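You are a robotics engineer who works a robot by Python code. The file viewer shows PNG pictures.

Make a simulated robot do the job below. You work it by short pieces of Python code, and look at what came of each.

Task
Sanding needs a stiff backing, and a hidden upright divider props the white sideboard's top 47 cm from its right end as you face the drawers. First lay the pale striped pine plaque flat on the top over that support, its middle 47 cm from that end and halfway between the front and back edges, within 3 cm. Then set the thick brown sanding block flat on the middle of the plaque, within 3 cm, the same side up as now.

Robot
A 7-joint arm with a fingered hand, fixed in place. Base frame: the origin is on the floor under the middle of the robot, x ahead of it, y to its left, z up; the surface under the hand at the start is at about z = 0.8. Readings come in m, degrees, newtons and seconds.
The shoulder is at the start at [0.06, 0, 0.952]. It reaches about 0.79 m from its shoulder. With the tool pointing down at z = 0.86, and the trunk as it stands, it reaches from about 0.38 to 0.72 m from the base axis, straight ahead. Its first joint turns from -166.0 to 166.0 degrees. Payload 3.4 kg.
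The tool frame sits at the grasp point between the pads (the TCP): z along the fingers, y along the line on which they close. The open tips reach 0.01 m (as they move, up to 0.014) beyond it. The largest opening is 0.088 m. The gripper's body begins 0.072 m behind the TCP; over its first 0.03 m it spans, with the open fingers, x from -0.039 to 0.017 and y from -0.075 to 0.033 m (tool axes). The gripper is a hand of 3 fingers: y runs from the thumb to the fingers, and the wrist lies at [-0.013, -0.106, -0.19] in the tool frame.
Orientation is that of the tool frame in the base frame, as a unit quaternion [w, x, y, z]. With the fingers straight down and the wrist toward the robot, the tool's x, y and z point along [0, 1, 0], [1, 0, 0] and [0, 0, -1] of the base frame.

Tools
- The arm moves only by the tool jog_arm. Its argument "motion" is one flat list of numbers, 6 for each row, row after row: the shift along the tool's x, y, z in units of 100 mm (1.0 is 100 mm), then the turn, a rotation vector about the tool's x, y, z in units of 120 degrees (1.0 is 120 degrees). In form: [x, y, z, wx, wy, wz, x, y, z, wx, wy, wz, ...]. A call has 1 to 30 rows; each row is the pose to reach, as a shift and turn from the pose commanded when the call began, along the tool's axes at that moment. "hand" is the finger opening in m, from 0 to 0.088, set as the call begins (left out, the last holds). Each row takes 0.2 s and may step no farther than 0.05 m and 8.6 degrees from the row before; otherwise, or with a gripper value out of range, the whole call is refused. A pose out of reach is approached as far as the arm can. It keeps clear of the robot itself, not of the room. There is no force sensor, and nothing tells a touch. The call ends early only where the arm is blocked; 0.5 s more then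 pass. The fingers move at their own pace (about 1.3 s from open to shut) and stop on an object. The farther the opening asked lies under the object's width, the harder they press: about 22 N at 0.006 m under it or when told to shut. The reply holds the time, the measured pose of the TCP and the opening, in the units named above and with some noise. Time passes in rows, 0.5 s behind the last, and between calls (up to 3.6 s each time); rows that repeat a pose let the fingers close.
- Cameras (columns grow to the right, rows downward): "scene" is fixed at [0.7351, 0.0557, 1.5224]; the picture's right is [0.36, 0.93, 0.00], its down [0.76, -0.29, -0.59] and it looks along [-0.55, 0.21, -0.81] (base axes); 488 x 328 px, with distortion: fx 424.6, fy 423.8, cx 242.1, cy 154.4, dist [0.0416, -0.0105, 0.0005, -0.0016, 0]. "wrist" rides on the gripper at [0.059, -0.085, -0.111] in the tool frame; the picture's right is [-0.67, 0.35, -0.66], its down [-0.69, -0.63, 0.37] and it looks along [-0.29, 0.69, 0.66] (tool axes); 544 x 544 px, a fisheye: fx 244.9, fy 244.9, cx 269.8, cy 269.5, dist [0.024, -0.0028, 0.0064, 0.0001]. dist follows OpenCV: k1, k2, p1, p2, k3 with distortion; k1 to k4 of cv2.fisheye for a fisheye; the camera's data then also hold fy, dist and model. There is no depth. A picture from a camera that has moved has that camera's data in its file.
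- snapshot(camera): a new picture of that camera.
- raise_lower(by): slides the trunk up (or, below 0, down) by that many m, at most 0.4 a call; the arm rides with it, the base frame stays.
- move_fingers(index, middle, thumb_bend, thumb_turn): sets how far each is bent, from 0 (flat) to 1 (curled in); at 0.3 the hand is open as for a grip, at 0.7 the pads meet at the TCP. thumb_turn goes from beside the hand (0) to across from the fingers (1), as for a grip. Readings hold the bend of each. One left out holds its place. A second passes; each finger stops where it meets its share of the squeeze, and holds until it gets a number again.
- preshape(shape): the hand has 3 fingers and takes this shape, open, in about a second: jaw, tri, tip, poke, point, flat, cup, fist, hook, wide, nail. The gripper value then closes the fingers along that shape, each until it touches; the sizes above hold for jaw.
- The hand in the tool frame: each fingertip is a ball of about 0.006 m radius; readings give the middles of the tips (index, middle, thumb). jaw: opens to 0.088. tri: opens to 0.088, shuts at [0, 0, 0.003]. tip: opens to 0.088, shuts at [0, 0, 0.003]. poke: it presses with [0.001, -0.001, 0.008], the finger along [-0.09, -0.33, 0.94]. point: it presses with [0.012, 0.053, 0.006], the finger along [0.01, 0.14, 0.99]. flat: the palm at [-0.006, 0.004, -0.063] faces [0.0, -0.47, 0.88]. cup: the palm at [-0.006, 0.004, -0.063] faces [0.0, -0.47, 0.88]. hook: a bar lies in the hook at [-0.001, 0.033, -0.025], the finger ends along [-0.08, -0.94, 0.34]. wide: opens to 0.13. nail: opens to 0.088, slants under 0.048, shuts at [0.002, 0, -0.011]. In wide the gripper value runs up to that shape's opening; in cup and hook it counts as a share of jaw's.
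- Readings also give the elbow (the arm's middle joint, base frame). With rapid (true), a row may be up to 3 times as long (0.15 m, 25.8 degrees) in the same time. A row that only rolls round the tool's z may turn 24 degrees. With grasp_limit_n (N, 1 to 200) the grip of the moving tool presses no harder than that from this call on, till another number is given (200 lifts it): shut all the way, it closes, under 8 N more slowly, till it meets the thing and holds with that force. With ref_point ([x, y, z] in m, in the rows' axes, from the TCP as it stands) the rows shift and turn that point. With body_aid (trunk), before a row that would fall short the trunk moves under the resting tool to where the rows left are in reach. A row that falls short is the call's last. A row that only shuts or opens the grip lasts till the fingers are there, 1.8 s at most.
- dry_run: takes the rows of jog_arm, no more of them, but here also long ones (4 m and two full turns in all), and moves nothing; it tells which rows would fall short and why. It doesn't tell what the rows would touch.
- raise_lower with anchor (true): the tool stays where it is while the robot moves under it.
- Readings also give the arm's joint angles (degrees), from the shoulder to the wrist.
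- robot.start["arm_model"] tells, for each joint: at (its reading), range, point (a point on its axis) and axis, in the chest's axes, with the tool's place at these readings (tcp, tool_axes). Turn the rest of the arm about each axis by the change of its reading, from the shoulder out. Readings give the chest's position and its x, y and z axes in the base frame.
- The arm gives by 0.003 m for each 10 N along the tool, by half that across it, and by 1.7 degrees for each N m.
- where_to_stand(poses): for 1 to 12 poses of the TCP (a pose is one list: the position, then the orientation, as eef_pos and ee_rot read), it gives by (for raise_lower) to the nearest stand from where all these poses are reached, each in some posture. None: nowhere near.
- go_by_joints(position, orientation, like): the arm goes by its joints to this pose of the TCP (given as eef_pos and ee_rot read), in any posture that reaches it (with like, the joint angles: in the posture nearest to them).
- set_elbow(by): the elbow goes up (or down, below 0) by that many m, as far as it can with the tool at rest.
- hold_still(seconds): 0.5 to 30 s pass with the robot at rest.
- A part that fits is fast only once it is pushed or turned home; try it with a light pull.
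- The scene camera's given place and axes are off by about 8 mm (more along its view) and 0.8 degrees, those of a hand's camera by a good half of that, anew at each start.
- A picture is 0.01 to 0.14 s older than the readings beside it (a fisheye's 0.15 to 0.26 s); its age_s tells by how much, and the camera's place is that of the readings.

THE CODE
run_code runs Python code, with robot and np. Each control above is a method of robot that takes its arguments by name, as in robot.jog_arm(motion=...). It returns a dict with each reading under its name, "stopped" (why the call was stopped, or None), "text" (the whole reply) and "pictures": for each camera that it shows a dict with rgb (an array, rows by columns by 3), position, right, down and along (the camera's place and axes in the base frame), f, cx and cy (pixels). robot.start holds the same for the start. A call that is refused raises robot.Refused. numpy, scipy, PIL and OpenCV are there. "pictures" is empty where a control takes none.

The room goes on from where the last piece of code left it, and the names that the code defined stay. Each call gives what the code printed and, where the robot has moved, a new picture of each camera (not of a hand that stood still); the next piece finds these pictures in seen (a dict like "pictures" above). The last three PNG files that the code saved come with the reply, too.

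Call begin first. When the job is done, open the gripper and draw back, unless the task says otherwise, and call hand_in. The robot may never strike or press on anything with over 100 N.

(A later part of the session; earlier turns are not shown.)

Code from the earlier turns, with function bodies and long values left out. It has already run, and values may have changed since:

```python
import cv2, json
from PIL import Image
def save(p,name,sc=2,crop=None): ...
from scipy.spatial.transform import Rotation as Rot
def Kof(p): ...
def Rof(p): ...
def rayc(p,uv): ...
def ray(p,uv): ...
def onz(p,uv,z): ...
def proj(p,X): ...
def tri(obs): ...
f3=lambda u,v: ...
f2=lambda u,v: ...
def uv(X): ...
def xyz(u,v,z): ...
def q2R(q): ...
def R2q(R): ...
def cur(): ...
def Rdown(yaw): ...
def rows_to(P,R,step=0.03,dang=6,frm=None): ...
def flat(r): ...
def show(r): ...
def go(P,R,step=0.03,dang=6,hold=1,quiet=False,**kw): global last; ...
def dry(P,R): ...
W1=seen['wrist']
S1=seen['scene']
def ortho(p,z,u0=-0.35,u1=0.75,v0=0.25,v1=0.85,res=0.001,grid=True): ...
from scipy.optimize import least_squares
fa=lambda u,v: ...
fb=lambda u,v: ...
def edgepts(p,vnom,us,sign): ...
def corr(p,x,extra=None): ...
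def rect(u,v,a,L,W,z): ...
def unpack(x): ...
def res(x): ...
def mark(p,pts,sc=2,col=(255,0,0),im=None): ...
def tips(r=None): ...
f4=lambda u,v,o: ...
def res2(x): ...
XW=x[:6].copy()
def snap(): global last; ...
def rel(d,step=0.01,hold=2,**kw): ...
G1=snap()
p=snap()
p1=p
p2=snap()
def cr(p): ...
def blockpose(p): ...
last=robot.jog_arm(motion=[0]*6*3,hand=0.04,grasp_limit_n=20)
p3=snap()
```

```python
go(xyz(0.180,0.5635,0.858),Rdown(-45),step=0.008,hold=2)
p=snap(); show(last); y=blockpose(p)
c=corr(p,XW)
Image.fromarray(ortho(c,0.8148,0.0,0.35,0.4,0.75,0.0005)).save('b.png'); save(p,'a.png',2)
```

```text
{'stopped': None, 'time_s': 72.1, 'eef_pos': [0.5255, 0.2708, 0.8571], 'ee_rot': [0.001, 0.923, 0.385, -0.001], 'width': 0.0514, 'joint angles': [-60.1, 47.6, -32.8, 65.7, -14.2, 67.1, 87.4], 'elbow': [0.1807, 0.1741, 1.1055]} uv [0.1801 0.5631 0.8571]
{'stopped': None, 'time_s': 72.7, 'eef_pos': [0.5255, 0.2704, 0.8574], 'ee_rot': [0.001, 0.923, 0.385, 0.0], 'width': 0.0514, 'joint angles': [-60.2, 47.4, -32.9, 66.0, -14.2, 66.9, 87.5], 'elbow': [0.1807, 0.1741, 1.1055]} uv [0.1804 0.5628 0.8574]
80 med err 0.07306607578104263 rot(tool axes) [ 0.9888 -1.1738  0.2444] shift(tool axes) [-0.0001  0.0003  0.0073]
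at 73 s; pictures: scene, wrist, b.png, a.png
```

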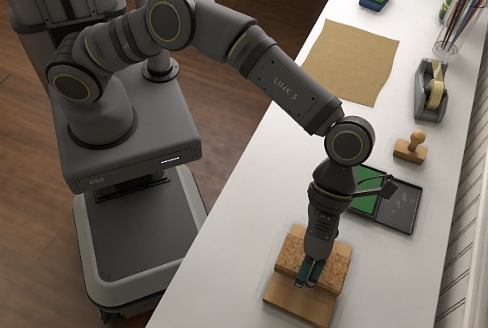

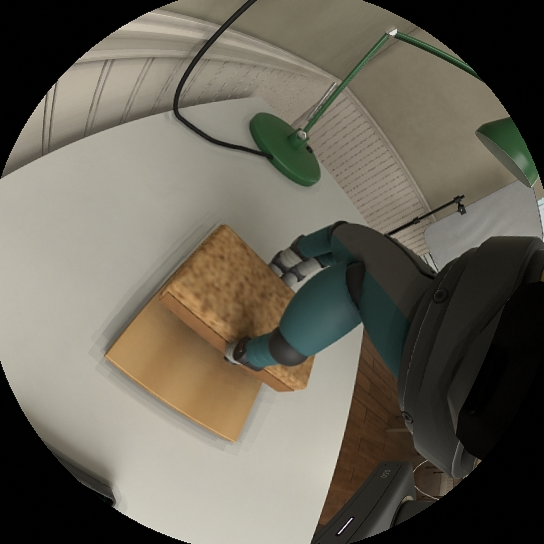

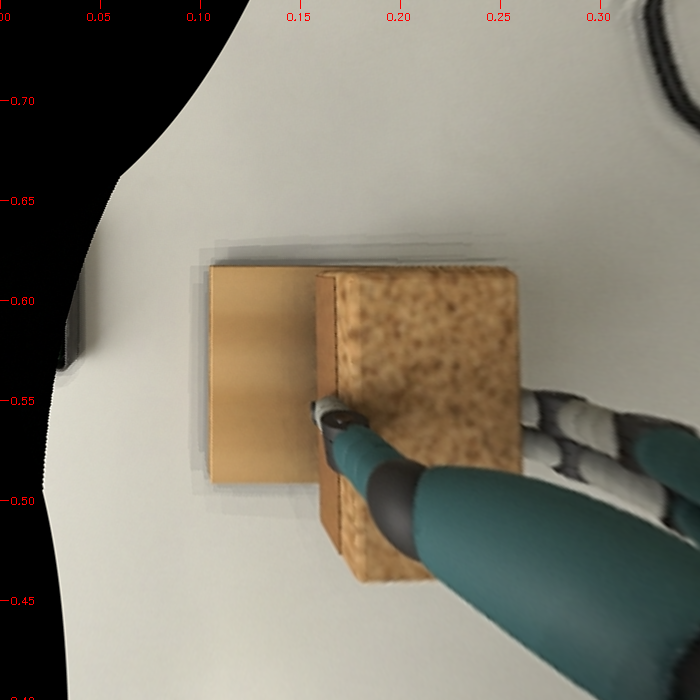

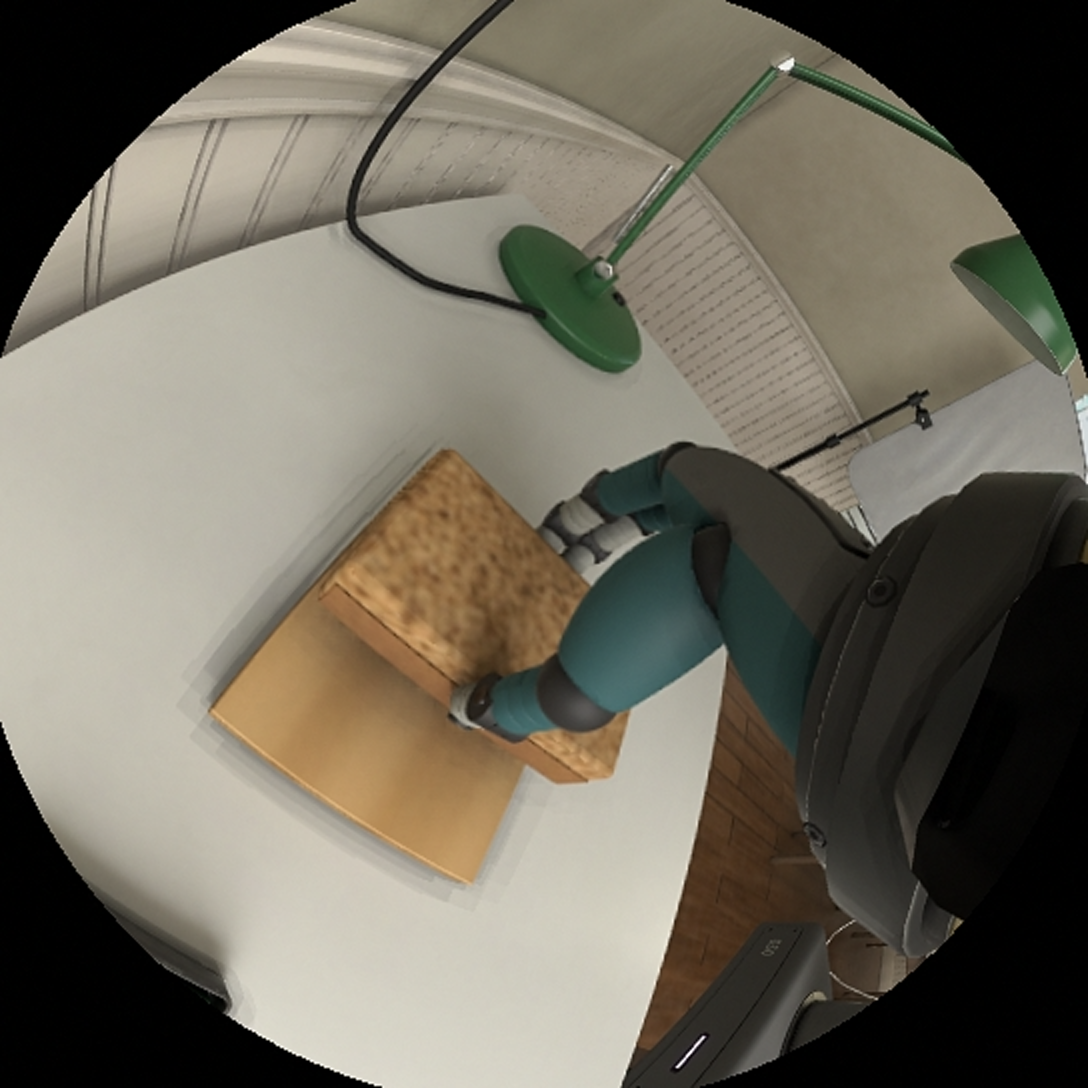

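```python
rel((0,0.002,-0.012),step=0.004,hold=1)
P=uv(cur()[0]); rel((0,0,0.8375-P[2]),step=0.002,hold=2)
p=snap(); show(last); y=blockpose(p)
save(p,'a.png',2)
```

```text
{'stopped': None, 'time_s': 73.9, 'eef_pos': [0.5283, 0.2722, 0.8457], 'ee_rot': [0.0, 0.923, 0.385, 0.0], 'width': 0.0514, 'joint angles': [-59.9, 48.9, -32.6, 65.6, -14.0, 66.1, 88.1], 'elbow': [0.1841, 0.1773, 1.1026]} uv [0.1811 0.566  0.8457]
{'stopped': None, 'time_s': 75.4, 'eef_pos': [0.5276, 0.2732, 0.8376], 'ee_rot': [0.001, 0.923, 0.386, 0.0], 'width': 0.0513, 'joint angles': [-60.0, 49.5, -32.5, 66.2, -14.0, 65.1, 88.7], 'elbow': [0.1853, 0.1796, 1.0989]} uv [0.1799 0.5663 0.8376]
{'stopped': None, 'time_s': 76.0, 'eef_pos': [0.5276, 0.2731, 0.8376], 'ee_rot': [0.001, 0.923, 0.386, -0.001], 'width': 0.0513, 'joint angles': [-60.0, 49.5, -32.5, 66.2, -14.0, 65.1, 88.7], 'elbow': [0.1853, 0.1796, 1.0989]} uv [0.18   0.5662 0.8376]
80 med err 0.06632326953881318 rot(tool axes) [ 0.8853 -0.2556  0.2295] shift(tool axes) [-0.0003  0.0002  0.0072]
at 76 s; pictures: scene, wrist, a.png
```

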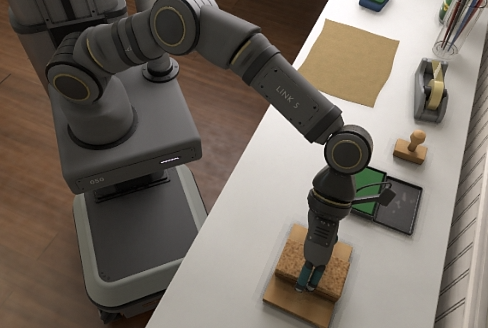

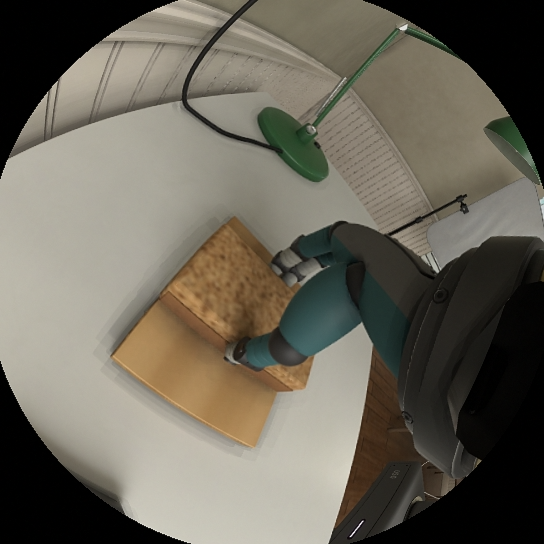

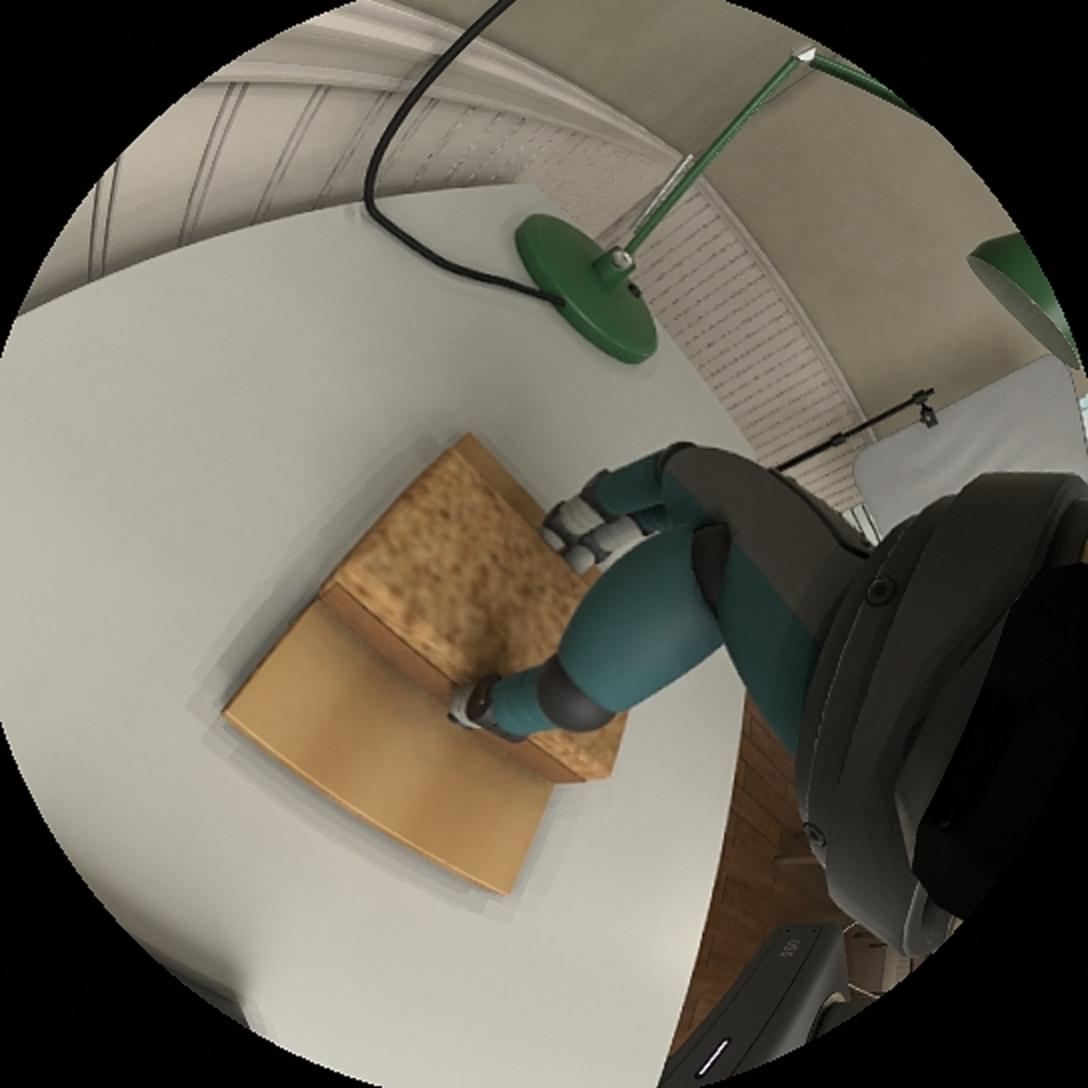

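```python
rel((0,0,-0.001),hold=1)
last=robot.jog_arm(motion=[0]*6*6,hand=0.088); show(last); print(uv(tips()))
rel((0,0,0.05),step=0.01,hold=0)
go(xyz(0.16,0.52,0.97),Rdown(-45),step=0.025)
B1=snap(); save(B1,'a.png',2)
c=corr(B1,XW)
Image.fromarray(np.hstack([ortho(c,0.8148,0.05,0.35,0.42,0.72,0.0005),ortho(c,0.8435,0.05,0.35,0.42,0.72,0.0005)])).save('b.png')
Image.fromarray(ortho(c,0.7995)).save('c.png')
```

```text
{'stopped': None, 'time_s': 76.5, 'eef_pos': [0.5274, 0.2731, 0.8373], 'ee_rot': [0.001, 0.923, 0.386, 0.001], 'width': 0.0511, 'joint angles': [-60.1, 49.4, -32.5, 66.3, -14.1, 65.0, 88.8], 'elbow': [0.1866, 0.1811, 1.1016]} uv [0.1798 0.566  0.8373]
{'stopped': None, 'time_s': 79.1, 'eef_pos': [0.5277, 0.2727, 0.836], 'ee_rot': [0.001, 0.923, 0.386, -0.001], 'width': 0.0824, 'joint angles': [-60.1, 49.5, -32.5, 66.4, -14.0, 64.9, 88.8], 'elbow': [0.1824, 0.1804, 1.0998]} uv [0.1803 0.566  0.836 ]
[[0.2297 0.5708 0.8345]
 [0.2305 0.5563 0.833 ]
 [0.1297 0.5657 0.8354]]
{'stopped': None, 'time_s': 80.9, 'eef_pos': [0.5285, 0.2731, 0.8864], 'ee_rot': [0.001, 0.923, 0.386, 0.0], 'width': 0.0824, 'joint angles': [-59.2, 46.5, -32.7, 61.5, -14.2, 71.3, 85.3], 'elbow': [0.1842, 0.1711, 1.1096]} uv [0.1806 0.5668 0.8864]
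{'stopped': None, 'time_s': 82.3, 'eef_pos': [0.4793, 0.2532, 0.9703], 'ee_rot': [-0.002, 0.925, 0.381, -0.001], 'width': 0.0824, 'joint angles': [-66.4, 31.3, -35.5, 69.6, -19.0, 78.5, 84.0], 'elbow': [0.1397, 0.1374, 1.1621]} uv [0.1599 0.518  0.9703]
at 83 s; pictures: scene, wrist, a.png, b.png, c.png
```

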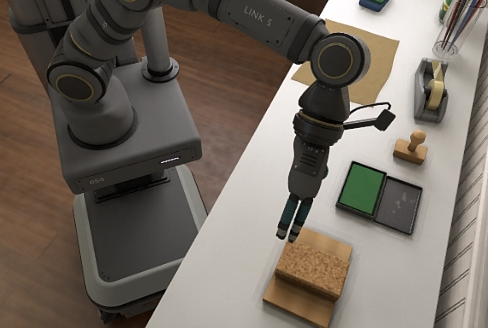

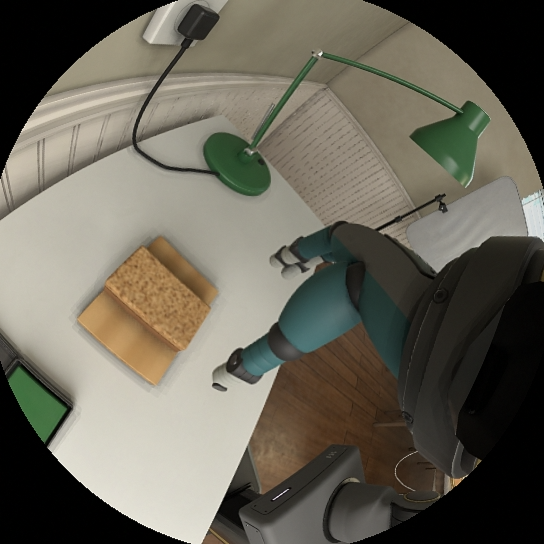

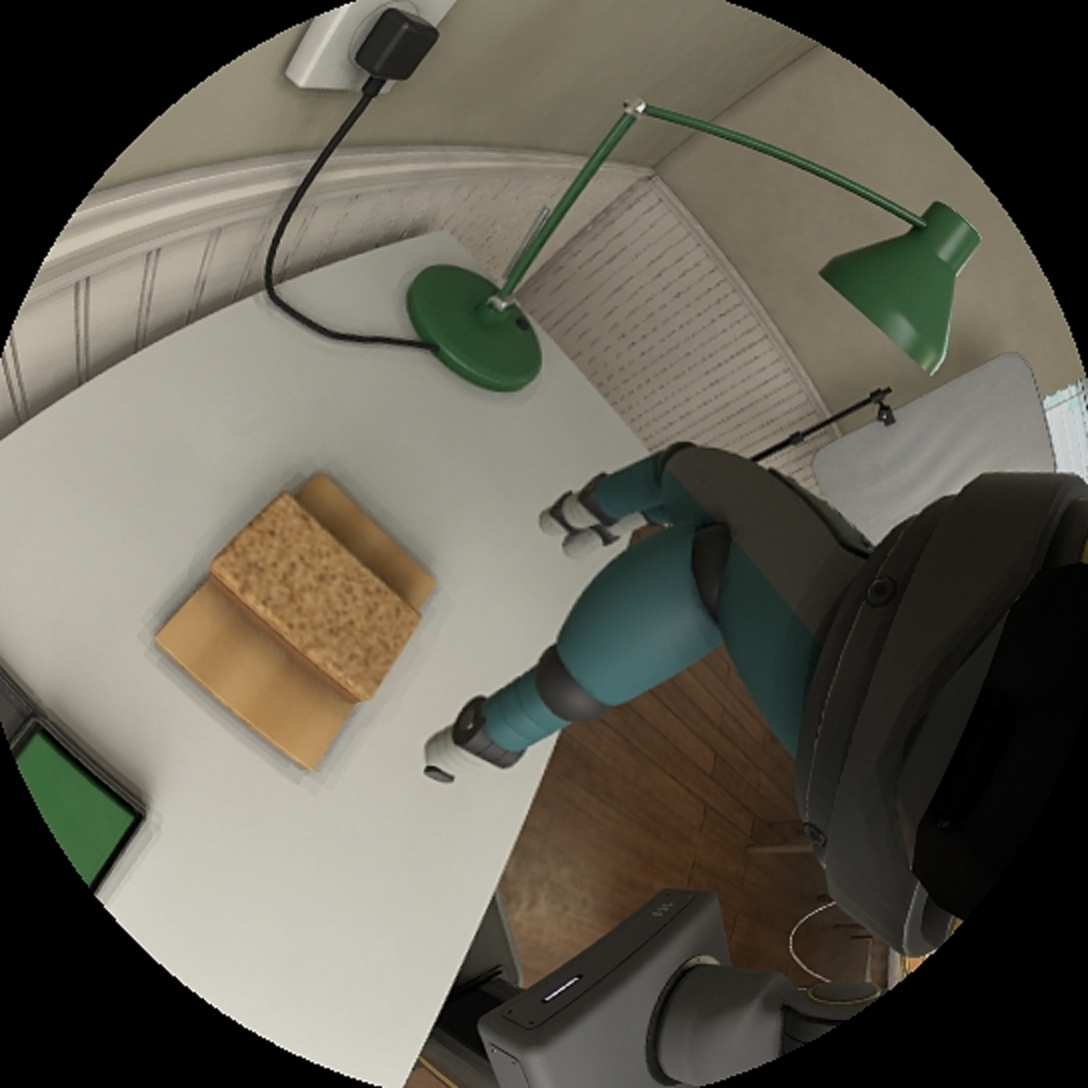

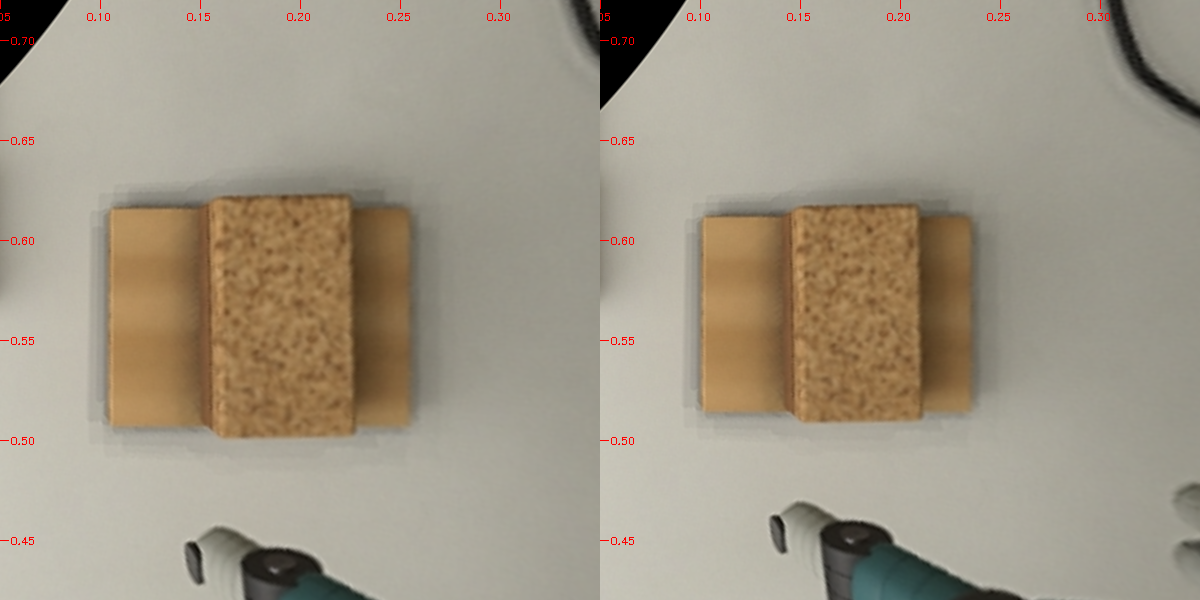

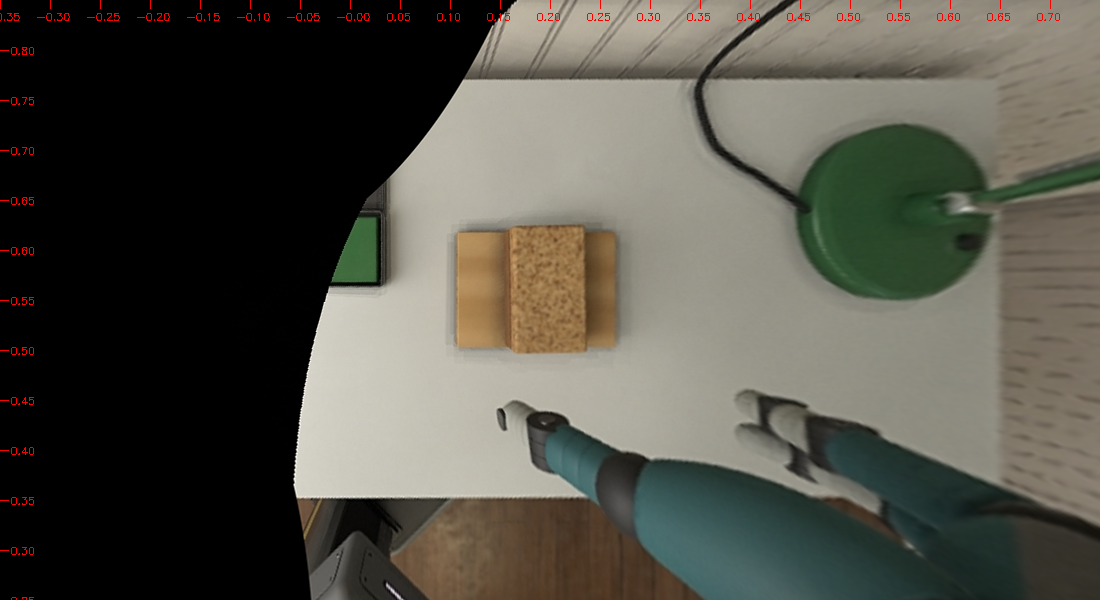

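```python
go(xyz(0.08,0.42,1.08),Rdown(-45),step=0.03)
B2=snap()
sc=robot.snapshot(camera='scene')['pictures']['scene']
Image.fromarray(cv2.resize(np.hstack([S1['rgb'],sc['rgb']]),None,fx=1.8,fy=1.8,interpolation=cv2.INTER_CUBIC)).save('a.png')
Image.fromarray(cv2.resize(np.hstack([W1['rgb'],B2['rgb']]),None,fx=1.5,fy=1.5,interpolation=cv2.INTER_CUBIC)).save('b.png')
Image.fromarray(ortho(corr(B2,XW),0.7995)).save('c.png')
```

```text
{'stopped': None, 'time_s': 84.8, 'eef_pos': [0.3536, 0.2425, 1.0793], 'ee_rot': [-0.001, 0.925, 0.381, 0.0], 'width': 0.0824, 'joint angles': [-84.8, 8.2, -33.5, 77.6, -32.4, 98.5, 92.5], 'elbow': [0.0874, 0.063, 1.2056]} uv [0.0786 0.4215 1.0793]
at 85 s; pictures: scene, wrist, a.png, b.png, c.png
```

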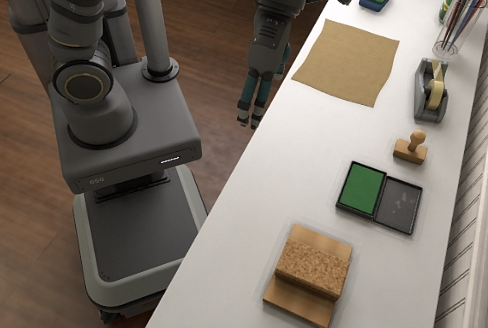

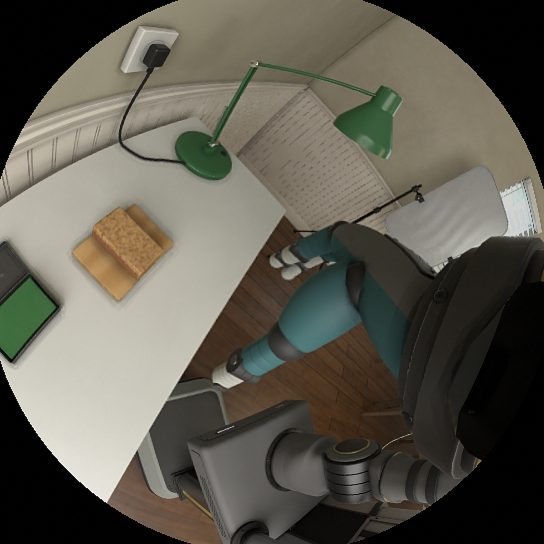

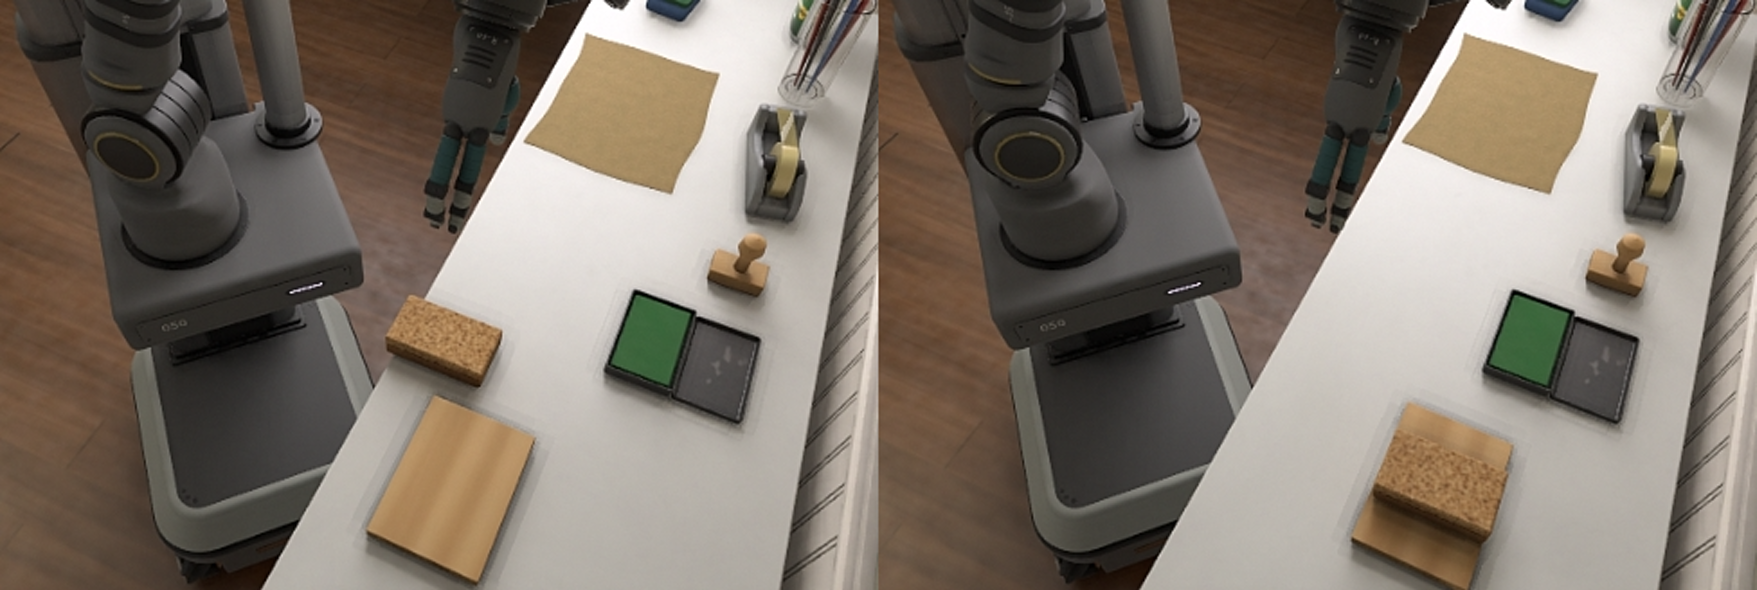

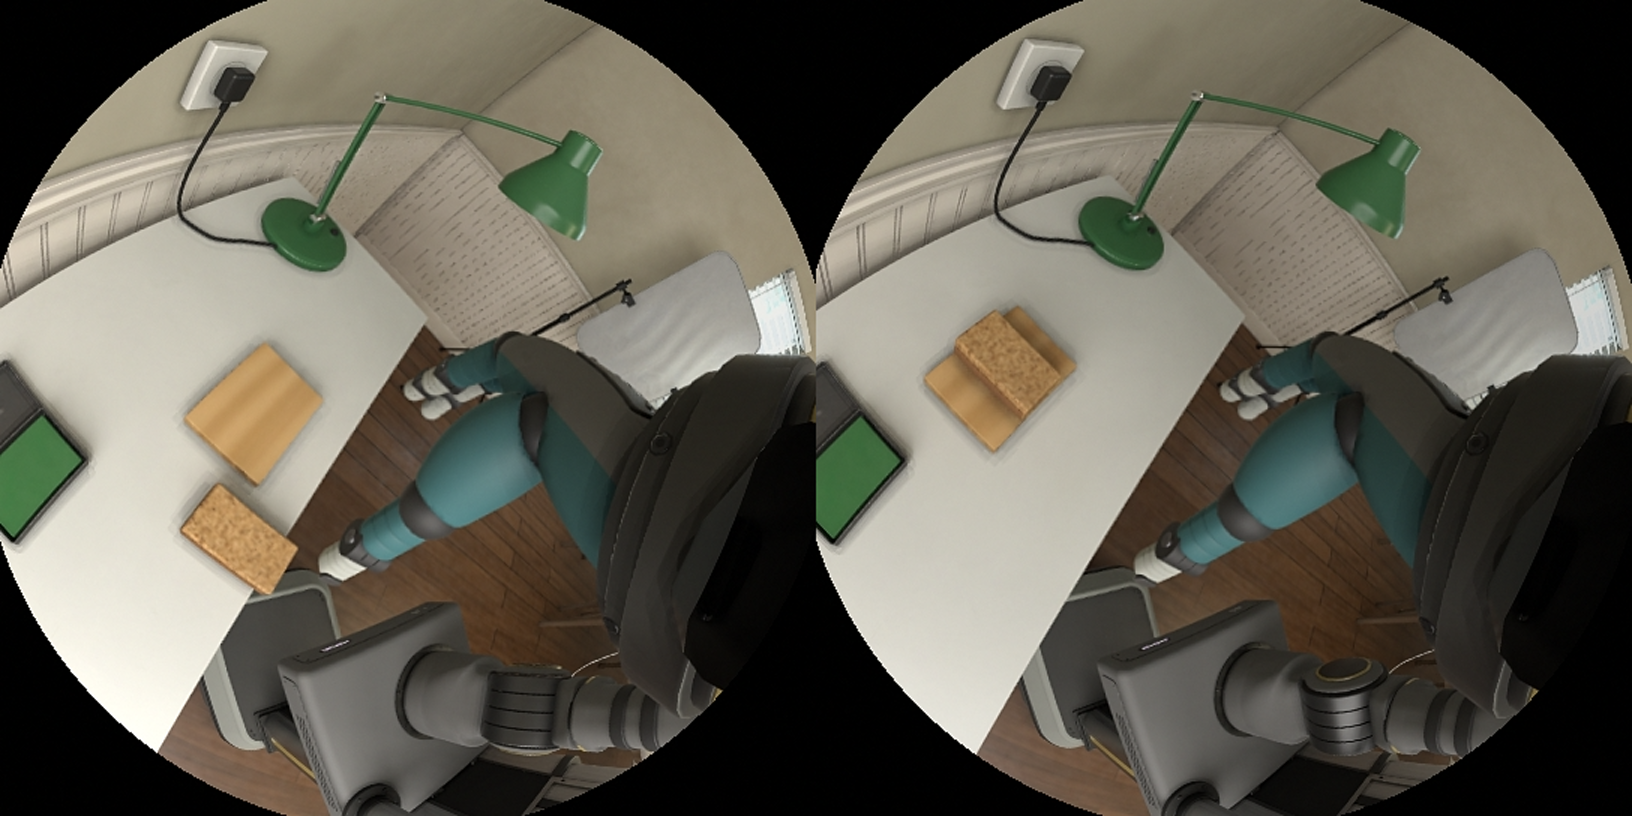

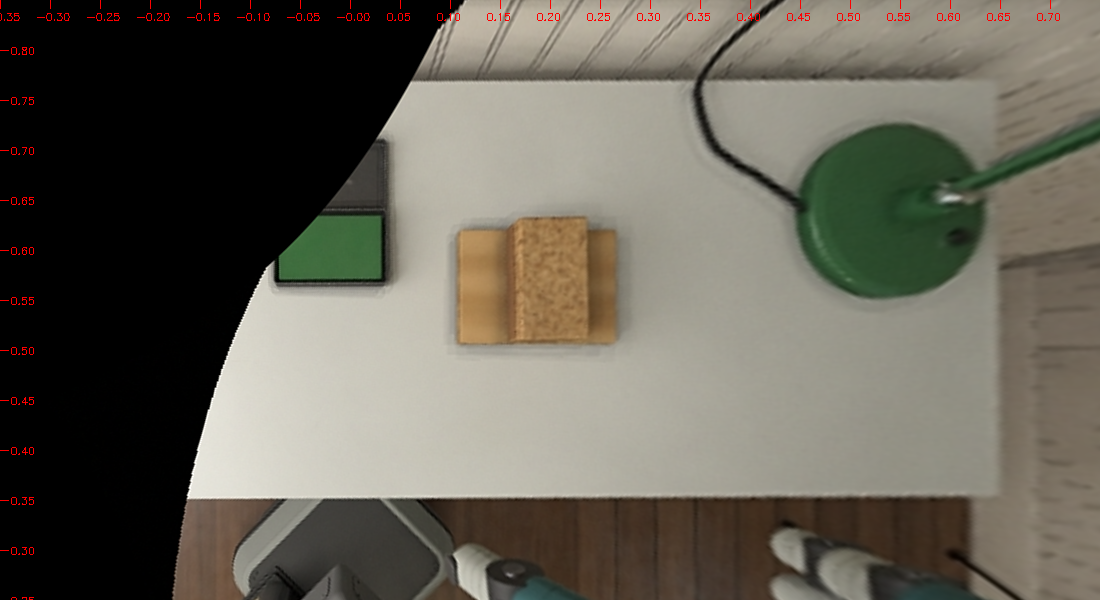

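Request:
hand_in()

```text
Handed in.
```

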